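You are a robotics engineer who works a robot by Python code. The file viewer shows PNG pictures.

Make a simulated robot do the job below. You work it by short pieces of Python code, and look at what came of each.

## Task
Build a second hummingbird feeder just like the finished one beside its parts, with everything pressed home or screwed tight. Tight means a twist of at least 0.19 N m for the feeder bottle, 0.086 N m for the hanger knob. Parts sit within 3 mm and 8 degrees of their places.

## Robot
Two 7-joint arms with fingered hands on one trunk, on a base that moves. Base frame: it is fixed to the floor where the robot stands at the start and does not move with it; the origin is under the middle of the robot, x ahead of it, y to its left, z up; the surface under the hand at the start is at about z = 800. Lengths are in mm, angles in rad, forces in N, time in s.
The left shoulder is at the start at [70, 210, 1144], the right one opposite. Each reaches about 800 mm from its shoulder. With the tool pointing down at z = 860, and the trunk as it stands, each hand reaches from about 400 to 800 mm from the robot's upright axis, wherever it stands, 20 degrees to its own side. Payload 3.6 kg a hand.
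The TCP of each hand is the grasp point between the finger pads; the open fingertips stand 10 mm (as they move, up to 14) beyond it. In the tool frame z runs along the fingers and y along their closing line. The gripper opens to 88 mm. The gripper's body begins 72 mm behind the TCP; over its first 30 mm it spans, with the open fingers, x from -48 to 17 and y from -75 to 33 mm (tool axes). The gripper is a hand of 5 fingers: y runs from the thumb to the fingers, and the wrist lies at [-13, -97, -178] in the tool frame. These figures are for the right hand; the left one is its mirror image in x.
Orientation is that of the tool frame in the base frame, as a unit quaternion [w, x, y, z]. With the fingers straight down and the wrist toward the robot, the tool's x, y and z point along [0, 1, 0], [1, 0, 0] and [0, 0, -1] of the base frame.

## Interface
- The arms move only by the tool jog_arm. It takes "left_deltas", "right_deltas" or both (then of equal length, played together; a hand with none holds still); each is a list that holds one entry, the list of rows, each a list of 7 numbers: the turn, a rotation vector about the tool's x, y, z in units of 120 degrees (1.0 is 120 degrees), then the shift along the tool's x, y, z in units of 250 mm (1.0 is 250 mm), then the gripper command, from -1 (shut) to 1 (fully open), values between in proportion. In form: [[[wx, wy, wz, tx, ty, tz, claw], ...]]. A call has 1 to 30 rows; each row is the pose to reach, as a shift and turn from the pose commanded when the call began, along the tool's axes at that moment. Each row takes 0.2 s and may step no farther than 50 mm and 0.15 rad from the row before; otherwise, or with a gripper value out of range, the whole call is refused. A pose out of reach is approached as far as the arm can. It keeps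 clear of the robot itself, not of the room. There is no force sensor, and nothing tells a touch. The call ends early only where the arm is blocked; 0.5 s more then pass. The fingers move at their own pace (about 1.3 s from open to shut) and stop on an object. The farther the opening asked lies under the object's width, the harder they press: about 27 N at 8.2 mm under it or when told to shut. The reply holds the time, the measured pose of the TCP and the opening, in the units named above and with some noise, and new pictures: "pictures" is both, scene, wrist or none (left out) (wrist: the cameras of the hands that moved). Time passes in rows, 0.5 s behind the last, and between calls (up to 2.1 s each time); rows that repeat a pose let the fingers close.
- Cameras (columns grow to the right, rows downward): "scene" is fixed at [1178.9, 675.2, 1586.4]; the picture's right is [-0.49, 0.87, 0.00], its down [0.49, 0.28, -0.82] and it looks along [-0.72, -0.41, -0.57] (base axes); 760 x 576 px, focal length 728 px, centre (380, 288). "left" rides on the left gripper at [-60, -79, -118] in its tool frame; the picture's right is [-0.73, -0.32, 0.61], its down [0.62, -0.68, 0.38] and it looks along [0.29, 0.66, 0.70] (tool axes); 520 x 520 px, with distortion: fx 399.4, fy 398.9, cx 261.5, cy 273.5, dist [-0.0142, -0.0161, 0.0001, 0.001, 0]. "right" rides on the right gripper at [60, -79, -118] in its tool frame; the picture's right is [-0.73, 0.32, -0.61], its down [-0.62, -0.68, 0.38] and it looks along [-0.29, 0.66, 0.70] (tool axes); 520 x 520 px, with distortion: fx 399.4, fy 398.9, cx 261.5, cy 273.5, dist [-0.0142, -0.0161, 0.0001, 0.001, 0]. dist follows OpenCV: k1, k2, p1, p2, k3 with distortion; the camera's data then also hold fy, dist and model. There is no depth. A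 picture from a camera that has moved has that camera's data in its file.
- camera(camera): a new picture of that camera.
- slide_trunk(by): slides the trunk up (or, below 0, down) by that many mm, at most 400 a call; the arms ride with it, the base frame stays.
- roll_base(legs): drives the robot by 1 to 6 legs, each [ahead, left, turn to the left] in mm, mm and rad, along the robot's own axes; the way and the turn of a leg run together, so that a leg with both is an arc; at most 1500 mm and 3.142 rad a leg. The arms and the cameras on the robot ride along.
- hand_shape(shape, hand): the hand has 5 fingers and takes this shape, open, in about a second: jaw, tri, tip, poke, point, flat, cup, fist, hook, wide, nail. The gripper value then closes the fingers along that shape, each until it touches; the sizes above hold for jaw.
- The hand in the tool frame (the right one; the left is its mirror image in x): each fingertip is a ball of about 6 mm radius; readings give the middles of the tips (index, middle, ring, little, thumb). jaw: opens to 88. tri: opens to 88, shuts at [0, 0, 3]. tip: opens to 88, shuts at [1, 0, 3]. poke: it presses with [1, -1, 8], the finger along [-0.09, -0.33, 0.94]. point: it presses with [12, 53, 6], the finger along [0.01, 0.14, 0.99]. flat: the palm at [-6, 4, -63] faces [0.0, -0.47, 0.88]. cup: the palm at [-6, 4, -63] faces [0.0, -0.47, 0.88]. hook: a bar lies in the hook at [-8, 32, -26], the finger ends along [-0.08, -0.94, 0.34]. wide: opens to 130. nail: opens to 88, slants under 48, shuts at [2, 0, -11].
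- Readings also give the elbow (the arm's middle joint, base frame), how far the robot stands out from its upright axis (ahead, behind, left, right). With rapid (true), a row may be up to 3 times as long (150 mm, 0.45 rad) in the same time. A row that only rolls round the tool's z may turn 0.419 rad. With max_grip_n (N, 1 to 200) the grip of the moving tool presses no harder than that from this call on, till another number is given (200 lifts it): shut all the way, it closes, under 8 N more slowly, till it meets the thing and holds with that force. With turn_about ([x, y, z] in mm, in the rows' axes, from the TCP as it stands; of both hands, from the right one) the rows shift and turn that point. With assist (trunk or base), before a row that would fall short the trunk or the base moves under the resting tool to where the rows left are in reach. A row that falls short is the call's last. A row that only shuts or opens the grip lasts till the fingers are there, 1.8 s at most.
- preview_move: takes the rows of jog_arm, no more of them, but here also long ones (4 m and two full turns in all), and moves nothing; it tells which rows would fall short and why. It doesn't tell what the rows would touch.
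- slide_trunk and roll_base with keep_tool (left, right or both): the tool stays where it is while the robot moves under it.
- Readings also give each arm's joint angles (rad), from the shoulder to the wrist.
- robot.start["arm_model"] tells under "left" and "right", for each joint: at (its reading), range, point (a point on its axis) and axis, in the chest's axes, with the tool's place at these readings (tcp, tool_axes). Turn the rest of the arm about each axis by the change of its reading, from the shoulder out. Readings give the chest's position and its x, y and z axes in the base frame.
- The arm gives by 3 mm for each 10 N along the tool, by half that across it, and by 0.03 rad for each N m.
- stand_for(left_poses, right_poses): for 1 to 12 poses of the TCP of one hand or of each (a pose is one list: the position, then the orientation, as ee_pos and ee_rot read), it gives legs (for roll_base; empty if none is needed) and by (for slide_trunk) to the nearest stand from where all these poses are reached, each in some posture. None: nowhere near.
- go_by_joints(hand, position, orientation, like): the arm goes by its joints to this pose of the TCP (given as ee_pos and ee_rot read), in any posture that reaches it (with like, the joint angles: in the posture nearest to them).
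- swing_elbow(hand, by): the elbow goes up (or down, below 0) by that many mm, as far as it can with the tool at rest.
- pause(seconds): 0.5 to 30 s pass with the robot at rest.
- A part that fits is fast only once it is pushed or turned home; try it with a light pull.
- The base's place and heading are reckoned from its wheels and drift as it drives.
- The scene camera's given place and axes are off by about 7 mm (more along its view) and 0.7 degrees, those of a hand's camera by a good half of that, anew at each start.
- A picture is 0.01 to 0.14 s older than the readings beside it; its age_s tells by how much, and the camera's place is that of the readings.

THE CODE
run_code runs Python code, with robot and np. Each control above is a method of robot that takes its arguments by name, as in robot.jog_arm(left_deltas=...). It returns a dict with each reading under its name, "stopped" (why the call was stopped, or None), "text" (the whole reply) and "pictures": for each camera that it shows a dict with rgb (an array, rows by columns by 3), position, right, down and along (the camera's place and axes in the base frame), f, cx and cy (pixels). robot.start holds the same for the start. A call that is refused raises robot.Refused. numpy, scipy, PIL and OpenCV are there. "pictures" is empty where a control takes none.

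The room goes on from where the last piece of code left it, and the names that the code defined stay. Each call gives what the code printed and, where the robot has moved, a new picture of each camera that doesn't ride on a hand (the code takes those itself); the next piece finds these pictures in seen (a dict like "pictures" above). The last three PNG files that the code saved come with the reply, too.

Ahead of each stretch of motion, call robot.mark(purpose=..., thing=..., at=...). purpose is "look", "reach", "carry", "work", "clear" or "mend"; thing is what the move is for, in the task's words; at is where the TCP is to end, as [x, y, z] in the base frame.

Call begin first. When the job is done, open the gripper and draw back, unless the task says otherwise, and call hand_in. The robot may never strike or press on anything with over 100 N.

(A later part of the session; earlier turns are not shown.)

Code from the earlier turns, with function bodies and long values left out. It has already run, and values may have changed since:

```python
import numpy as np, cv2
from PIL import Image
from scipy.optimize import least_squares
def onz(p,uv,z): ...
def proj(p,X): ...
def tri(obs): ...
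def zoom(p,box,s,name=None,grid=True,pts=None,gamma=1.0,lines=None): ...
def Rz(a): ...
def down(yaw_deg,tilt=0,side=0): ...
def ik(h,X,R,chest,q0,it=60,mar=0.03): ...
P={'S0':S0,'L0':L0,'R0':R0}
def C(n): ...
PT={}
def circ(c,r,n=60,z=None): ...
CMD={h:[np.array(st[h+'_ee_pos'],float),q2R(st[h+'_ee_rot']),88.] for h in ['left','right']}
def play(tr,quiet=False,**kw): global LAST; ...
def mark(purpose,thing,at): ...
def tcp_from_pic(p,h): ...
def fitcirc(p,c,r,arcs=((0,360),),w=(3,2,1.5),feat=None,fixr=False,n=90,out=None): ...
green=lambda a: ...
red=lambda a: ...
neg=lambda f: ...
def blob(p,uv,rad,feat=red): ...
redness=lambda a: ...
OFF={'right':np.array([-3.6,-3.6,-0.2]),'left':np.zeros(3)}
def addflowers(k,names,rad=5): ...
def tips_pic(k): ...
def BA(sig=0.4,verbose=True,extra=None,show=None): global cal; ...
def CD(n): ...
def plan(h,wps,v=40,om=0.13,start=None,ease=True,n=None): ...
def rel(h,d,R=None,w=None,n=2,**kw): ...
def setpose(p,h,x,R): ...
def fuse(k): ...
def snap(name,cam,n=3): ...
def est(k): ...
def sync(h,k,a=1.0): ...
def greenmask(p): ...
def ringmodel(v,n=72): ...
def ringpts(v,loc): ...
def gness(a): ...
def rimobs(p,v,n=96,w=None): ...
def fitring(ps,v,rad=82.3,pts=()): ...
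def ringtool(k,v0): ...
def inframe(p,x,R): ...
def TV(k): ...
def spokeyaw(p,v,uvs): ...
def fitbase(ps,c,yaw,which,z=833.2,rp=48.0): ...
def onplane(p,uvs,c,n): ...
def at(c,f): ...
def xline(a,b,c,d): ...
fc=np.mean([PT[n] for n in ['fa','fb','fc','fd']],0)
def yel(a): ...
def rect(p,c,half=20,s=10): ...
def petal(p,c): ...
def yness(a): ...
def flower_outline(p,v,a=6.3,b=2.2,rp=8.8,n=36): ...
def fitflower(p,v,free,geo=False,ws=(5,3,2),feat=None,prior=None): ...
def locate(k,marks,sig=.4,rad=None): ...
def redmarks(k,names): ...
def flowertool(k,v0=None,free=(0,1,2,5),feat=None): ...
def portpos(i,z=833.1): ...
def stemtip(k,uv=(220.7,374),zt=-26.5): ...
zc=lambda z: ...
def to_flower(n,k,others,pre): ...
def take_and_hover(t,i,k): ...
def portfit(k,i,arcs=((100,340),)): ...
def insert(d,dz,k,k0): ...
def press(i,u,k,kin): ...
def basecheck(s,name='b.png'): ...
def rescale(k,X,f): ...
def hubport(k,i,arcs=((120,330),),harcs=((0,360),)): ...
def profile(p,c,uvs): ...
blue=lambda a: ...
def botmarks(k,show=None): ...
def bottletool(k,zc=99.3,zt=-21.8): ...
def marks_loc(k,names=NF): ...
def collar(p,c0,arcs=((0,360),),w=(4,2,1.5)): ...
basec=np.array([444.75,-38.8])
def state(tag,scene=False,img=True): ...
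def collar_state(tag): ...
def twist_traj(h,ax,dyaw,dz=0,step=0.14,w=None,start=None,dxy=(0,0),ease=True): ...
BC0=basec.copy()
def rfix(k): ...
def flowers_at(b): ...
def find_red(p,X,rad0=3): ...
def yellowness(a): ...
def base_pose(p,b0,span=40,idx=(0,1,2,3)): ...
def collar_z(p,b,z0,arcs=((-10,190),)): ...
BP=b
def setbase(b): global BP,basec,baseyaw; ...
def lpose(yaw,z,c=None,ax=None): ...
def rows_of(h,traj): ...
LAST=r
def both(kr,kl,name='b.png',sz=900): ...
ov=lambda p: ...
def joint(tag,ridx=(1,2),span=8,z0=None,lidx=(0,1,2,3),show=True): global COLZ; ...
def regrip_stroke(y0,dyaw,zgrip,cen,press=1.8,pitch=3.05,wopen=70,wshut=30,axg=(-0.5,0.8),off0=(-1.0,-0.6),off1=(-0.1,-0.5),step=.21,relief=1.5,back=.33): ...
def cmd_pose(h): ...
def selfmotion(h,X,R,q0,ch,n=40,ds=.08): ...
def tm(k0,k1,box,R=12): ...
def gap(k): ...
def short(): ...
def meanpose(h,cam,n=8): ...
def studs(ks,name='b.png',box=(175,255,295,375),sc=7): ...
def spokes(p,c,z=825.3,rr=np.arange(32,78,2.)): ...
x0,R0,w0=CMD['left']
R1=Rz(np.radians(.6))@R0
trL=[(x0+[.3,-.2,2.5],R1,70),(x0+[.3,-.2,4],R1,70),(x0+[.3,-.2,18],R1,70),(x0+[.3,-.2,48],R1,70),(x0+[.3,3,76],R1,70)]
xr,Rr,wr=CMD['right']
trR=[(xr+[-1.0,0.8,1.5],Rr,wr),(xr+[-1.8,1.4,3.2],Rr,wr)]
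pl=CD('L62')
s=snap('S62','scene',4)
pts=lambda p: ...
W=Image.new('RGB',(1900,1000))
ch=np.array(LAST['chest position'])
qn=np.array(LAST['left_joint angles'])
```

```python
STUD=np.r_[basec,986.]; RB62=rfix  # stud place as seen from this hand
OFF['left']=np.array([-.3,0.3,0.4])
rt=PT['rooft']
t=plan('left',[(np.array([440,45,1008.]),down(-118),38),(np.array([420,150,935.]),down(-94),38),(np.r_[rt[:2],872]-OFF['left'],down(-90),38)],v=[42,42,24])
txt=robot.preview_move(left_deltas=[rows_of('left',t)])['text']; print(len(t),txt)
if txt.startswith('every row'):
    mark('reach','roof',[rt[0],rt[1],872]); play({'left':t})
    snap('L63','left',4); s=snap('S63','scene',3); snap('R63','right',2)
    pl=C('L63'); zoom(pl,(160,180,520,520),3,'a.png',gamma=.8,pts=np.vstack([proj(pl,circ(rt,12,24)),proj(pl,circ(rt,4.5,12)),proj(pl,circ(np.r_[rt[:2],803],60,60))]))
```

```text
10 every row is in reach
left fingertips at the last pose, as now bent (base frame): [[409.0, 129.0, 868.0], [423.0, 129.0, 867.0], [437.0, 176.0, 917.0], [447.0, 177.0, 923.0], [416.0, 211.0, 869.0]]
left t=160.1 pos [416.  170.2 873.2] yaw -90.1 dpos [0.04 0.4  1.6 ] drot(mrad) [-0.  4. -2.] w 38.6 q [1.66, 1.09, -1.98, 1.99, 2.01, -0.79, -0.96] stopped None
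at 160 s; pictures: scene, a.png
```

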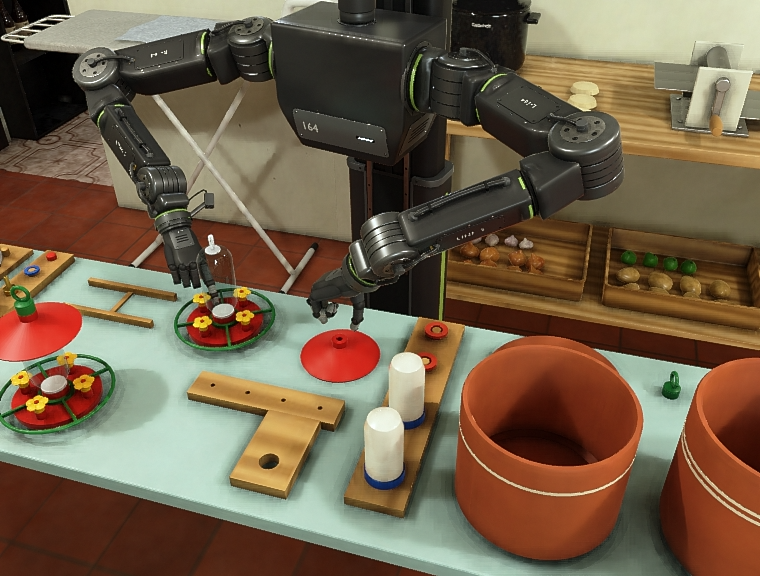

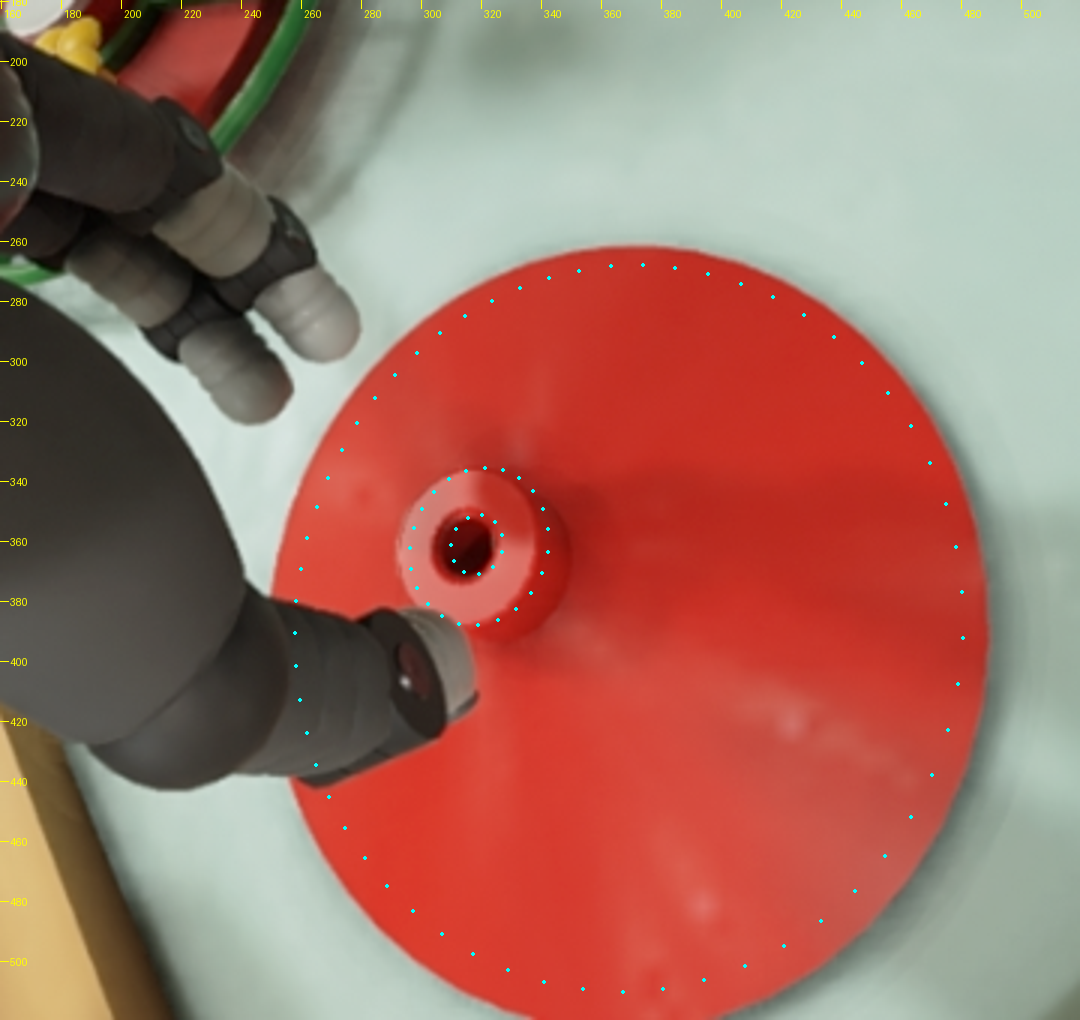

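```python
pl=C('L63')
for z in (800.5,802,803.5):
    a=fitcirc(pl,np.r_[rt[:2],z],65,feat=neg(redness) if False else redness,w=(8,4,2),arcs=((0,360),)); print(z,a[0],round(a[1],2),round(a[3],2))
o=[]
a=fitcirc(pl,np.r_[rt[:2],802],65,feat=redness,w=(8,4,2))
c0=onz(pl,np.array([[314.5,361.5]]),835.4)[0]
hh=fitcirc(pl,c0,5.6,feat=green,w=(3,2,1.5),out=o); print('hole',hh[0],hh[1],hh[3]); ho=fitcirc(pl,hh[0],12,feat=green,w=(3,2,1.5),out=o,arcs=((-180,60),)); print('hub',ho[0],ho[1],ho[3])
s_=least_squares(lambda z:proj(pl,np.r_[a[0][:2],z[0]])-hh[2],[835]); print('hub top z on rim axis',s_.x,s_.fun)
s=C('S63'); 
W=Image.new('RGB',(1900,1000)); W.paste(zoom(pl,(280,325,360,405),12,gamma=.9,pts=np.vstack(o)),(0,0)); W.paste(zoom(s,(320,325,360,360),22,gamma=.9,pts=np.vstack([proj(s,circ(hh[0],12,16)),proj(s,circ(hh[0]-[0,0,11],12,16))])),(1000,0)); W.save('a.png')
print(est('L63')[0], (hh[0]-est('L63')[0])@est('L63')[1])
```

```text
800.5 [413.45 168.31 800.5 ] 65.43 0.36
802 [412.89 169.1  802.  ] 65.05 0.33
803.5 [412.84 170.5  803.5 ] 63.93 0.36
hole [417.67 169.09 835.4 ] 6.3695256877283475 0.11746863521498252
hub [417.53 167.92 835.4 ] 11.810302309986634 0.2191039473036085
hub top z on rim axis [839.24] [ 3.78 -7.89]
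[415.99 170.8  873.08] [ 1.83  1.68 37.67]
at 160 s; pictures: a.png
```

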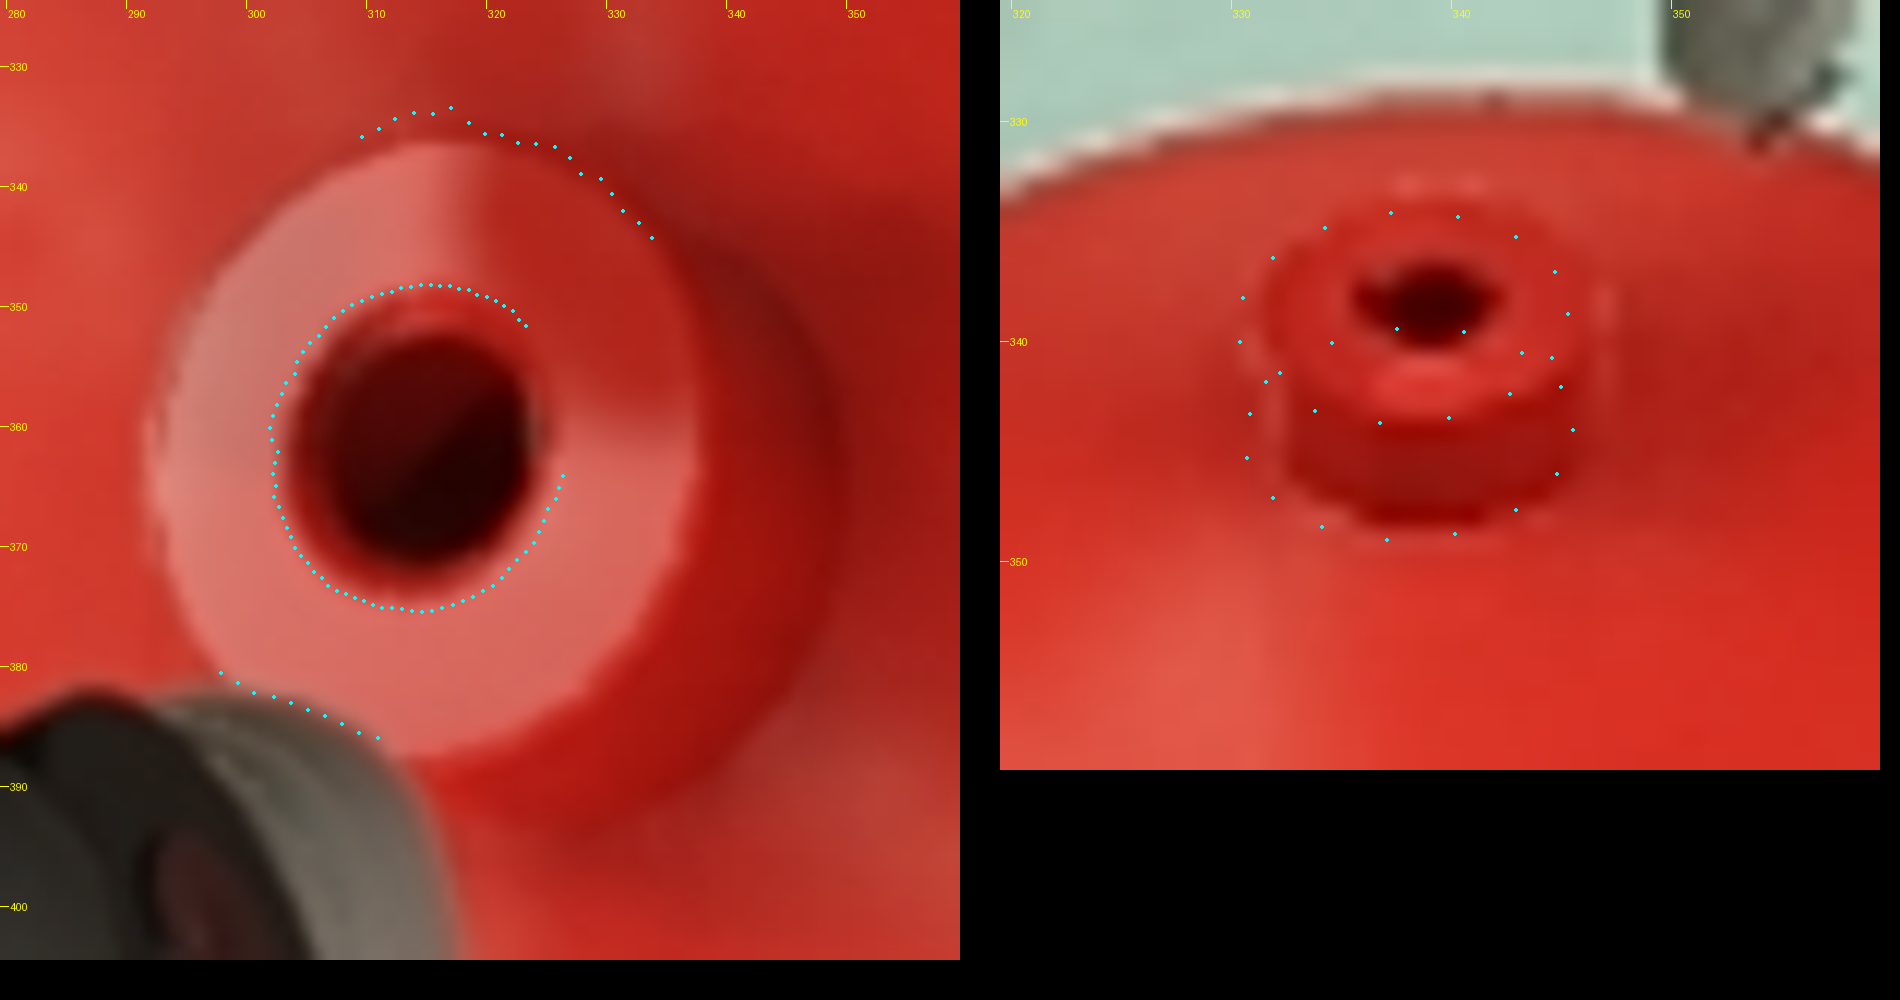

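```python
for z in (800.5,802,803.5):
    a=fitcirc(pl,np.r_[rt[:2],z],64,feat=neg(redness),w=(8,4,2),arcs=((0,360),)); s_=least_squares(lambda zz:proj(pl,np.r_[a[0][:2],zz[0]])-hh[2],[835]); print(z,a[0],round(a[1],2),round(a[3],2),'hub top z',s_.x,s_.fun)
uvs=blob(s,np.array([338.9,338.4]),3,neg(red)); print(uvs,tri([(pl,hh[2]),(s,uvs)]))
print(profile(pl,np.array([416.8,170]),np.array([[349.8,363],[345,381],[328,393.5],[338,365],[292,362]])) if False else '')
for uv in ([349.8,363],[345,381],[330,393]):
    print([ (z,round(float(np.linalg.norm(onz(pl,np.array([uv]),z)[0][:2]-hh[0][:2])),2)) for z in (822,824,826)])
```

```text
800.5 [418.22 168.68 800.5 ] 65.57 0.05 hub top z [834.42] [-0.19  0.43]
802 [417.75 169.34 802.  ] 65.06 0.05 hub top z [835.66] [-0.19  0.43]
803.5 [417.28 170.01 803.5 ] 64.55 0.05 hub top z [836.89] [-0.19  0.43]
[339.25 338.44] (array([416.87, 170.74, 837.  ]), [array([1. , 1.2]), array([-0.3, -0.3])])

[(822, 11.33), (824, 12.24), (826, 13.18)]
[(822, 10.91), (824, 11.97), (826, 13.04)]
[(822, 11.82), (824, 12.32), (826, 12.91)]
at 160 s; pictures: none, as the robot has not moved
```

```python
RC=np.array([417.75,169.35,835.6]); x,R=est('L63'); d=np.array([417.75,169.65,834.3])-x; x0,R0,w0=CMD['left']
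t=[(x0+d*[f,f,g],R0,38) for f,g in ((.6,.25),(1,.6),(1,.88),(1,1))]+[(x0+d,R0,38),(x0+d,R0,6)]
mark('reach','roof',[417.75,169.65,834.3]); play({'left':t},max_grip_n=8)
print(LAST['left_fingertips'])
snap('L64','left',4); pl=C('L64')
def rooftool(k,zr=None,show=True):
    p=TV(k); o=[]; zr=RT[2] if zr is None else zr
    best=[]
    a=fitcirc(p,[RT[0],RT[1],-zr],65,feat=neg(redness),w=(10,5,3,2),out=o)
    f=65.05/a[1]; cam=np.array(p['position']); c=cam+(a[0]-cam)*f
    print(k,'rim centre in tool (y,x,z)',c*[1,1,-1],'res',round(a[3],2),len(o[0])); return c*[1,1,-1],o[0]
RT=np.array([0.3,0,32.3]); c,o=rooftool('L64'); x,R=est('L64'); print(x,x-CMD['left'][0])
p=TV('L64'); zoom(pl,(150,160,520,520),3,'a.png',gamma=.8,pts=np.vstack([o,proj(p,circ(c*[1,1,-1]+[0,0,33.6],12,24))]))
```

```text
left t=162.7 pos [416.6 167.6 833.7] yaw -90.1 dpos [-1.12 -1.05  0.88] drot(mrad) [-0.  4. -2.] w 20.0 q [1.56, 1.04, -1.99, 1.94, 1.98, -0.72, -0.99] stopped None
[[-6.6, 14.6, 3.3], [6.9, 14.3, 3.0], [21.4, -6.3, -51.2], [30.1, -7.1, -55.9], [-0.2, -16.1, 2.3]]
L64 rim centre in tool (y,x,z) [-0.4  -0.13 32.78] res 0.1 59
[417.67 168.18 834.16] [-0.04 -0.48  1.33]
at 163 s; pictures: scene, a.png
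```

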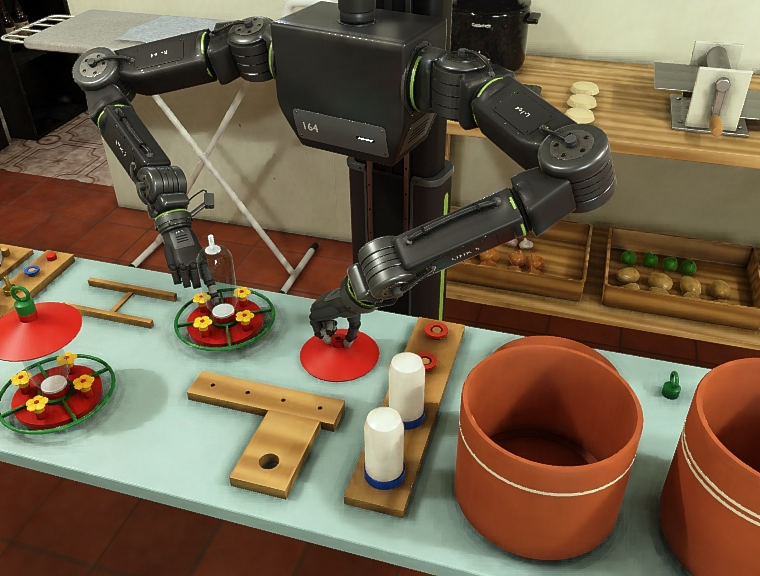

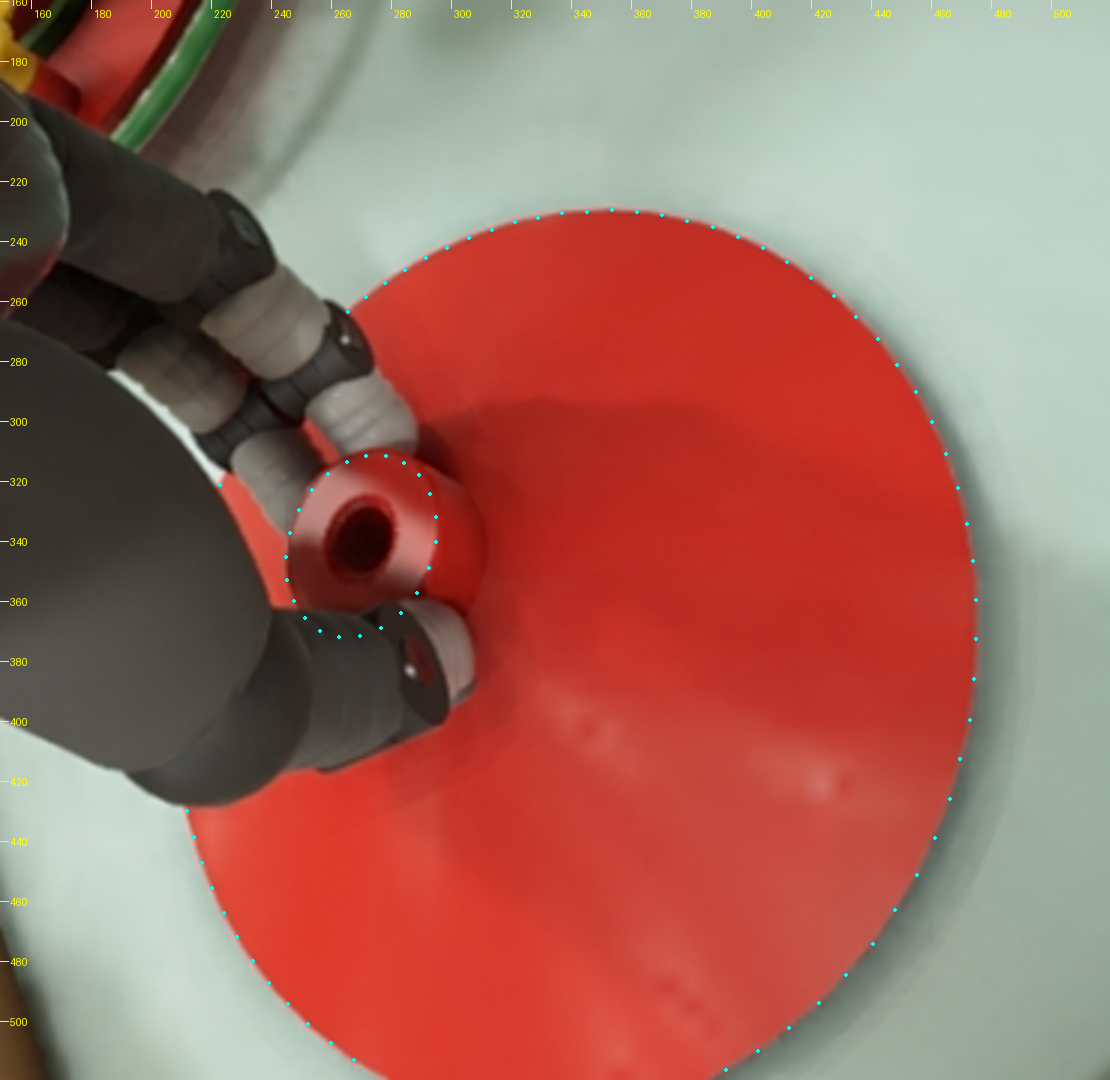

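```python
RT=c; x0,R0,w0=CMD['left']; Rp=down(-85)
tgt=np.r_[STUD[:2],1006.5]-Rp@np.array([0,0.1,0])-np.array([-.2,0,.8])
t=plan('left',[(x0+[0,-1,22],None,None),(np.array([426,128,965.]),down(-88),None),(np.array([440,52,1028.]),down(-86),None),(np.r_[tgt[0]-1,tgt[1]+8,1029.],Rp,None),(tgt,Rp,None)],v=[18,40,40,30,12])
for p_ in t: print(np.round(p_[0]),end=' ')
txt=robot.preview_move(left_deltas=[rows_of('left',t)])['text']; print(len(t),txt)
if txt.startswith('every row'):
    mark('carry','roof',tgt); play({'left':t})
    snap('L65','left',4); s=snap('S65','scene',4); snap('R65','right',3); both('R65','L65')
    c,o=rooftool('L65'); x,R=est('L65'); print(x,x-CMD['left'][0])
```

```text
[418. 169. 839.] [418. 168. 855.] [419. 160. 889.] [422. 145. 931.] [426. 126. 968.] [ 432.   99. 1001.] [ 438.   65. 1025.] [ 443.   32. 1028.] [ 448.   -4. 1029.] [ 451.  -29. 1029.] [ 451.  -35. 1024.] [ 452.  -38. 1012.] [ 452.  -38. 1006.] 13 every row is in reach
left fingertips at the last pose, as now bent (base frame): [[446.0, -54.0, 1003.0], [460.0, -52.0, 1003.0], [472.0, -31.0, 1057.0], [481.0, -29.0, 1062.0], [450.0, -22.0, 1004.0]]
left t=166.8 pos [ 452.1  -38.6 1005.9] yaw -85.2 dpos [ 0.34 -0.12  0.2 ] drot(mrad) [ 2.  2. -3.] w 19.5 q [1.91, 0.48, -1.86, 1.81, 2.03, -0.76, -0.32] stopped None
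L65 rim centre in tool (y,x,z) [ 0.43 -0.31 32.1 ] res 0.22 56
[ 452.28  -37.67 1006.47] [0.52 0.81 0.77]
at 167 s; pictures: scene, b.png
```

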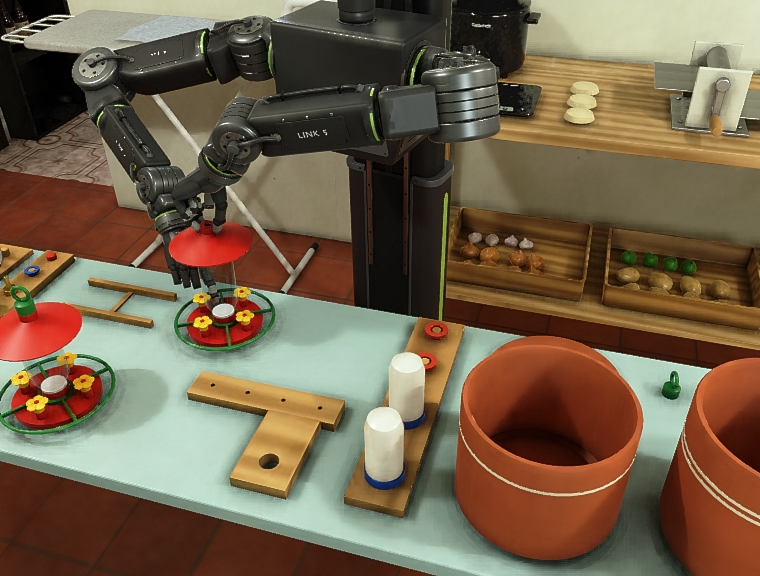

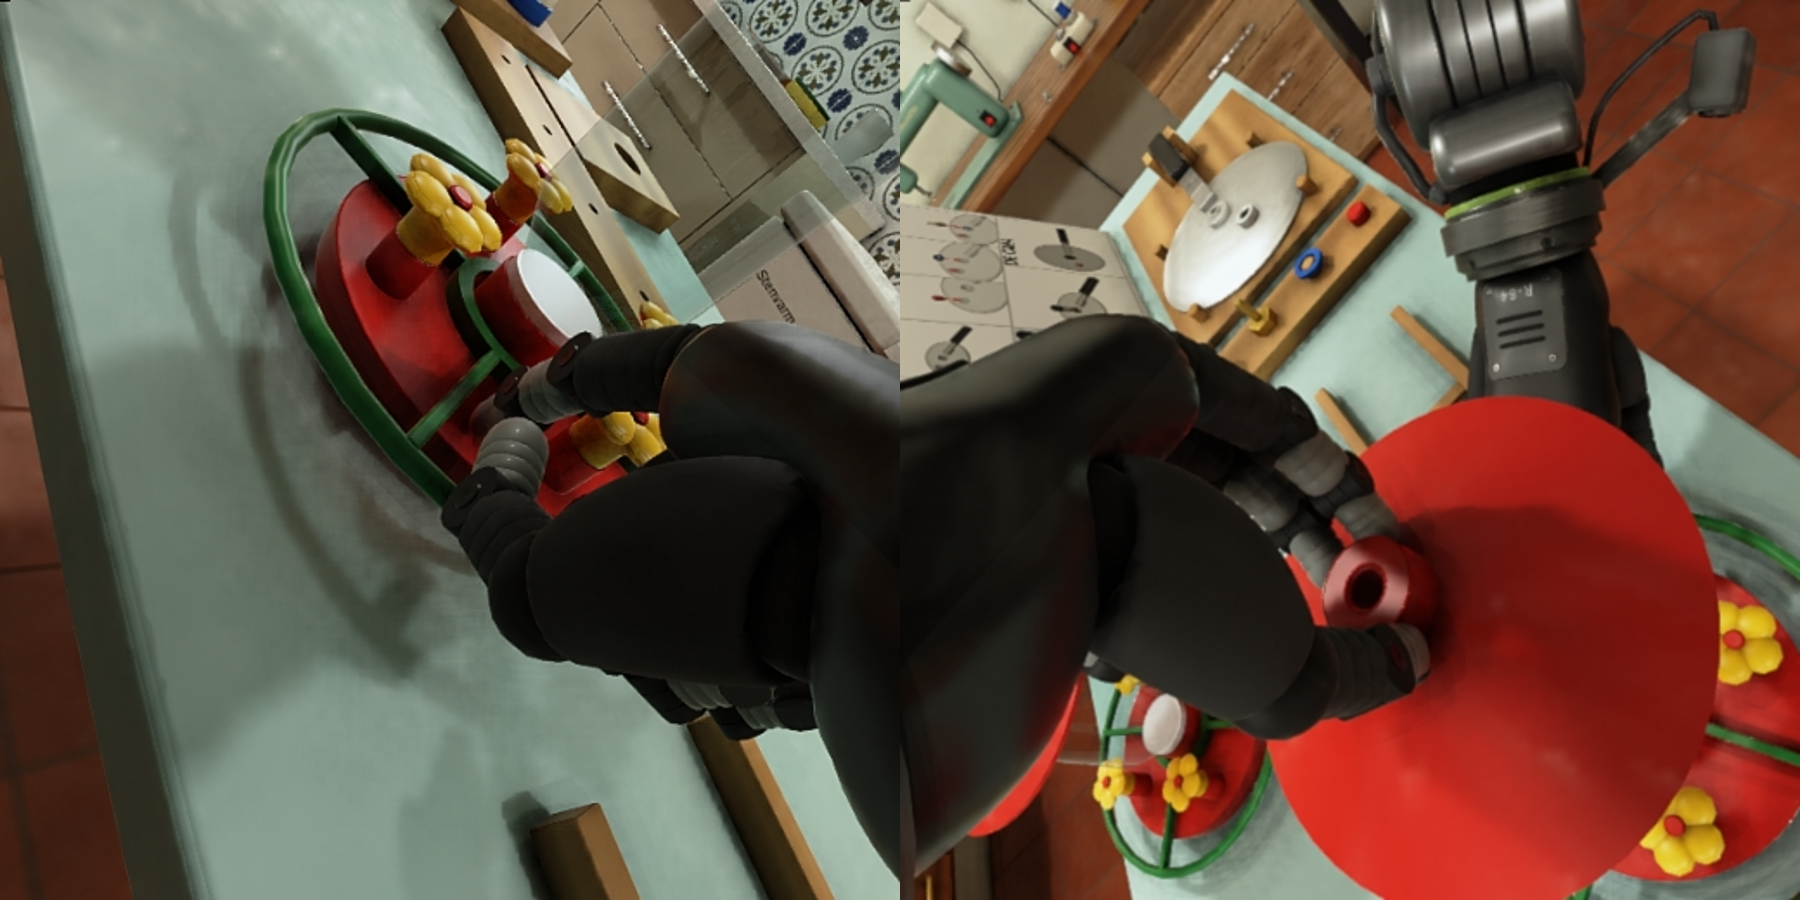

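```python
print('base in right cam 62->65',tm('R62','R65',(228,88,290,150)),tm('R62','R65',(297,140,345,185)),'static',tm('R62','R65',(300,60,345,85)))
m=redmarks('L65',['n1','n2','fneck','fa','fc']) ; print(m)
m={k:u for k,u in m.items() if k in ('n1','n2')}
for k in m: print(k,m[k]-proj(C('L65'),PT[k]))
print(locate('L65',m)); pl=CD('L65'); x,R=est('L65'); print('tcp',x,x-CMD['left'][0])
p=TV('L65'); hz=32.1-33.6
h=fitcirc(p,[0.5,0,-hz],6.3,feat=green,w=(4,2,1.5)); print('hole in tool',h[0],h[1],h[3])
top=x+R@np.array([h[0][1],h[0][0],hz]); rim=x+R@np.array([c[1],c[0],c[2]]); mouth=top+(rim-top)*14/33.6
print('top',top,'rim',rim,'mouth',mouth,'stud',STUD)
s=C('S65'); a=fitcirc(s,rim,65,feat=neg(redness),w=(3,2,1.5),arcs=((-60,130),),fixr=True); print('scene rim',a[0],a[3])
s0=C('S63'); a=fitcirc(s0,np.r_[STUD[:2],961],12,feat=neg(blue),w=(3,2,1.5),fixr=True); print('scene disc',a[0],a[3])
```

```text
base in right cam 62->65 (array([ 1.25, -1.  ]), np.float32(0.98908275)) (array([ 1.25, -1.  ]), np.float32(0.99616295)) static (array([ 1.75, -0.5 ]), np.float32(0.9868803))
{'n1': array([446.29, 476.16]), 'n2': array([478.36, 369.33]), 'fa': array([160.3 , 451.02])}
n1 [ 1.93 -0.96]
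n2 [-1.04 -0.3 ]
(array([-0.21, -0.27, -1.67, -0.32,  0.07, -0.4 ]), np.float64(1.4687491699875181))
tcp [ 452.42  -37.47 1006.92] [0.66 1.   1.22]
hole in tool [-0.22 -0.13  1.5 ] 6.383862269359553 0.09677644037956945
top [ 452.27  -37.27 1008.42] rim [452.11 -37.87 974.82] mouth [452.21 -37.52 994.42] stud [451.56 -38.57 986.  ]
scene rim [456.29 -34.51 974.82] 0.5989749585186033
scene disc [451.32 -36.49 961.  ] 0.45574187259813215
at 167 s; pictures: none, as the robot has not moved
```

```python
pl=C('L65')
sol=least_squares(lambda b:np.concatenate([proj(pl,flowers_at(b)[i])-m['n%d'%i] for i in (1,2)]),BP); print(sol.x,sol.fun)
x,R=tcp_from_pic(P['L65'],'left'); top=x+R@np.array([h[0][1],h[0][0],hz]); rim=x+R@np.array([c[1],c[0],c[2]]); mouth=top+(rim-top)*14/33.6; print('mouth',mouth)
# base from the scene camera, which stands still
for k in ['S62','S63','S65']:
    p=C(k); print(k,base_pose(p,BP,6,idx=(0,1,2,3)))
s=C('S65'); o=[]; a=fitcirc(s,rim,65,feat=neg(redness),w=(2,1.5,1.5),arcs=((-35,75),),fixr=True,out=o); print('scene rim',a[0],a[3])
zoom(s,(160,205,270,275),14,'a.png',gamma=.8,pts=np.vstack([proj(s,circ(rim,65,60)),proj(s,circ(top,12,12)),o[0]]))
```

```text
[451.63 -38.41  -2.28] [-0.35  0.72  0.25 -0.83]
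mouth [452.06 -37.72 993.97]
S62 (array([442.43, -46.45,  -5.22]), [0, 1, 2, 3], np.float64(3.5645315031527502))
S63 (array([435.71, -51.15,  -5.23]), [0, 1, 2, 3], np.float64(6.435160706406691))
S65 (array([433.79, -52.41,  -4.71]), [0, 1, 2, 3], np.float64(7.018158490202154))
scene rim [455.28 -35.52 974.37] 0.5921440803535347
at 167 s; pictures: a.png
```

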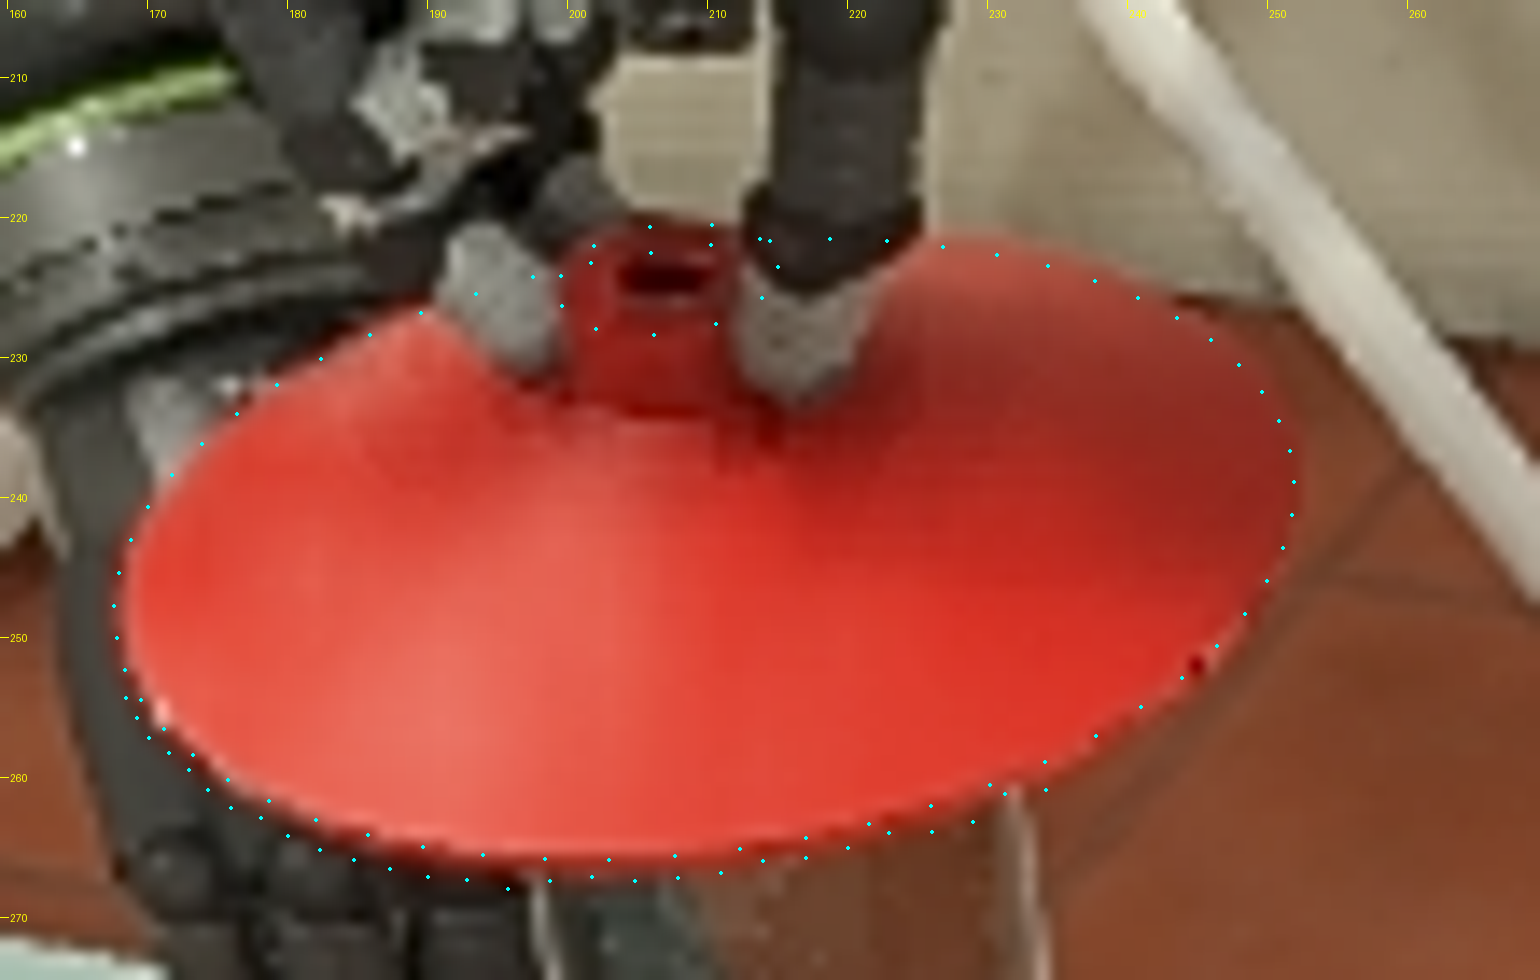

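```python
x0,R0,w0=CMD['left']
t=[(x0+[-.5,-.4,-z],R0,w0) for z in (4,8,12)]
mark('carry','roof',t[-1][0]); play({'left':t})
snap('L66','left',3); snap('R66','right',2)
c,o=rooftool('L66'); x,R=est('L66'); print(x,x-CMD['left'][0])
p=TV('L66'); h=fitcirc(p,[-.2,-.1,-hz],6.3,feat=green,w=(4,2,1.5)); print('hole in tool',h[0],h[1],h[3])
print('base',tm('R65','R66',(228,88,290,150)),'static',tm('R65','R66',(300,60,345,85)))
studs(['L65','L66'],box=(220,290,340,410))
```

```text
left t=167.9 pos [450.8 -38.5 993.9] yaw -85.2 dpos [-0.46  0.38  0.2 ] drot(mrad) [ 2.  4. -3.] w 19.6 q [1.89, 0.47, -1.87, 1.82, 2.0, -0.74, -0.31] stopped None
L66 rim centre in tool (y,x,z) [ 0.78 -0.65 33.45] res 0.18 59
[451.35 -38.31 993.84] [0.09 0.56 0.14]
hole in tool [-0.15 -0.21  1.5 ] 6.29487961853251 0.11291992931820038
base (array([-0.25,  0.5 ]), np.float32(0.98813725)) static (array([-0.75,  0.75]), np.float32(0.99163127))
at 168 s; pictures: scene, b.png
```

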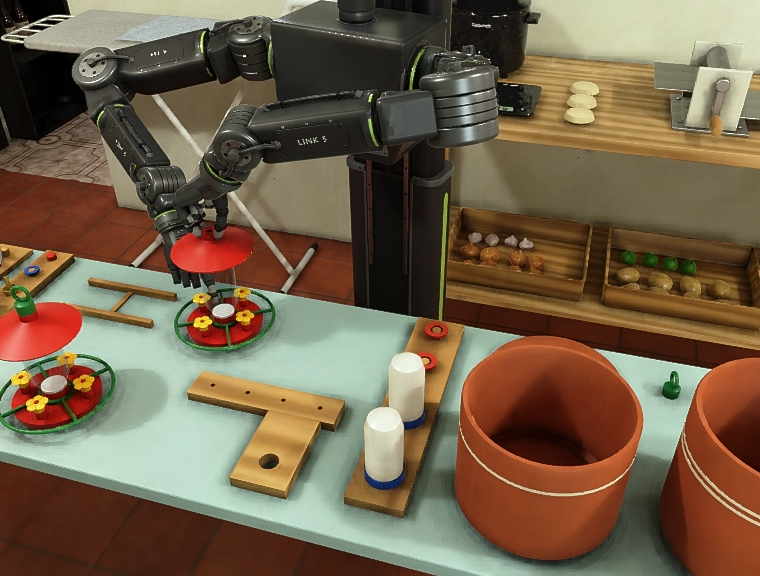

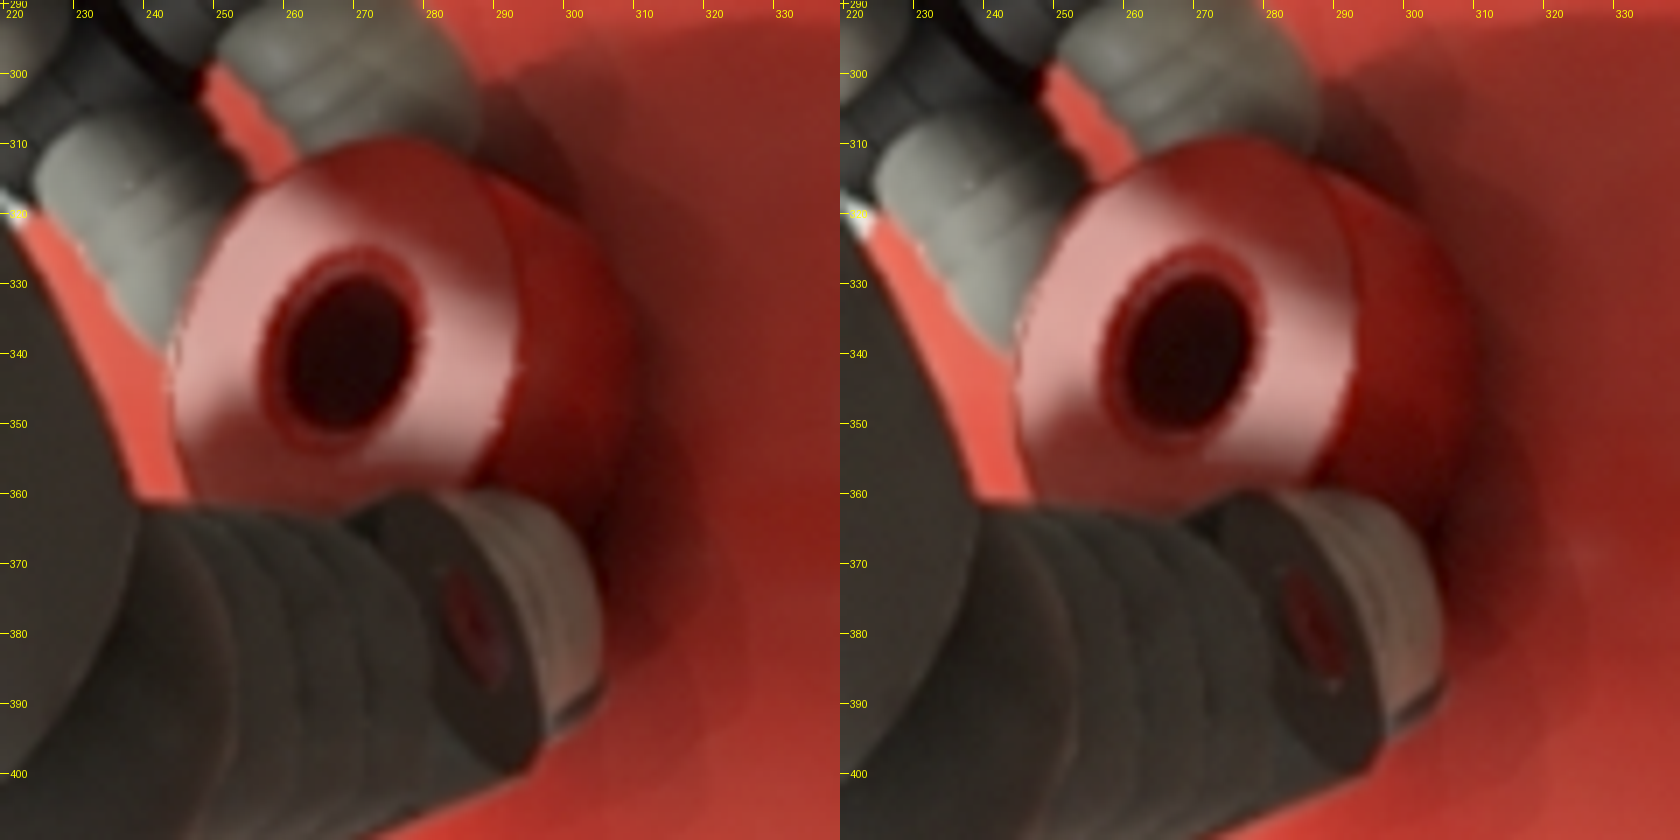

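```python
x0,R0,w0=CMD['left']
t=[(x0+[0,0,-z],R0,w0) for z in (6,13,18,21,23)]
mark('carry','roof',t[-1][0]); play({'left':t})
snap('L67','left',3); snap('R67','right',2); s=snap('S67','scene',4)
c,o=rooftool('L67'); x,R=est('L67'); print(x,x-CMD['left'][0])
p=TV('L67'); h=fitcirc(p,[-.2,-.1,-hz],6.3,feat=green,w=(4,2,1.5)); print('hole in tool',h[0],h[1],h[3])
print('base',tm('R65','R67',(228,88,290,150)),'static',tm('R65','R67',(300,60,345,85)))
studs(['L66','L67'],box=(220,290,340,410))
ov=lambda c:np.vstack([proj(s,circ(np.r_[c[:2],941.2],65,40)),proj(s,circ(np.r_[c[:2],974.8],12,12))])
W=Image.new('RGB',(1900,900)); W.paste(zoom(s,(162,215,266,295),10,gamma=.8,pts=ov(STUD)),(0,0)); W.paste(zoom(s,(0,280,86,365),10,gamma=.8,pts=ov(fc)),(1040,0)); W.save('a.png')
```

```text
left t=169.0 pos [451.  -39.8 973.4] yaw -85.2 dpos [-0.26 -0.92  2.7 ] drot(mrad) [-0.  2. -3.] w 19.7 q [1.87, 0.46, -1.91, 1.82, 1.98, -0.68, -0.31] stopped None
L67 rim centre in tool (y,x,z) [ 0.21 -0.42 31.73] res 0.2 54
[451.47 -39.05 973.29] [ 0.21 -0.18  2.59]
hole in tool [-0.63  0.27  1.5 ] 6.947843444639939 0.19654802766310553
base (array([1.5, 0.5]), np.float32(0.9325795)) static (array([0.25, 0.  ]), np.float32(0.98865527))
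at 169 s; pictures: scene, b.png, a.png
```

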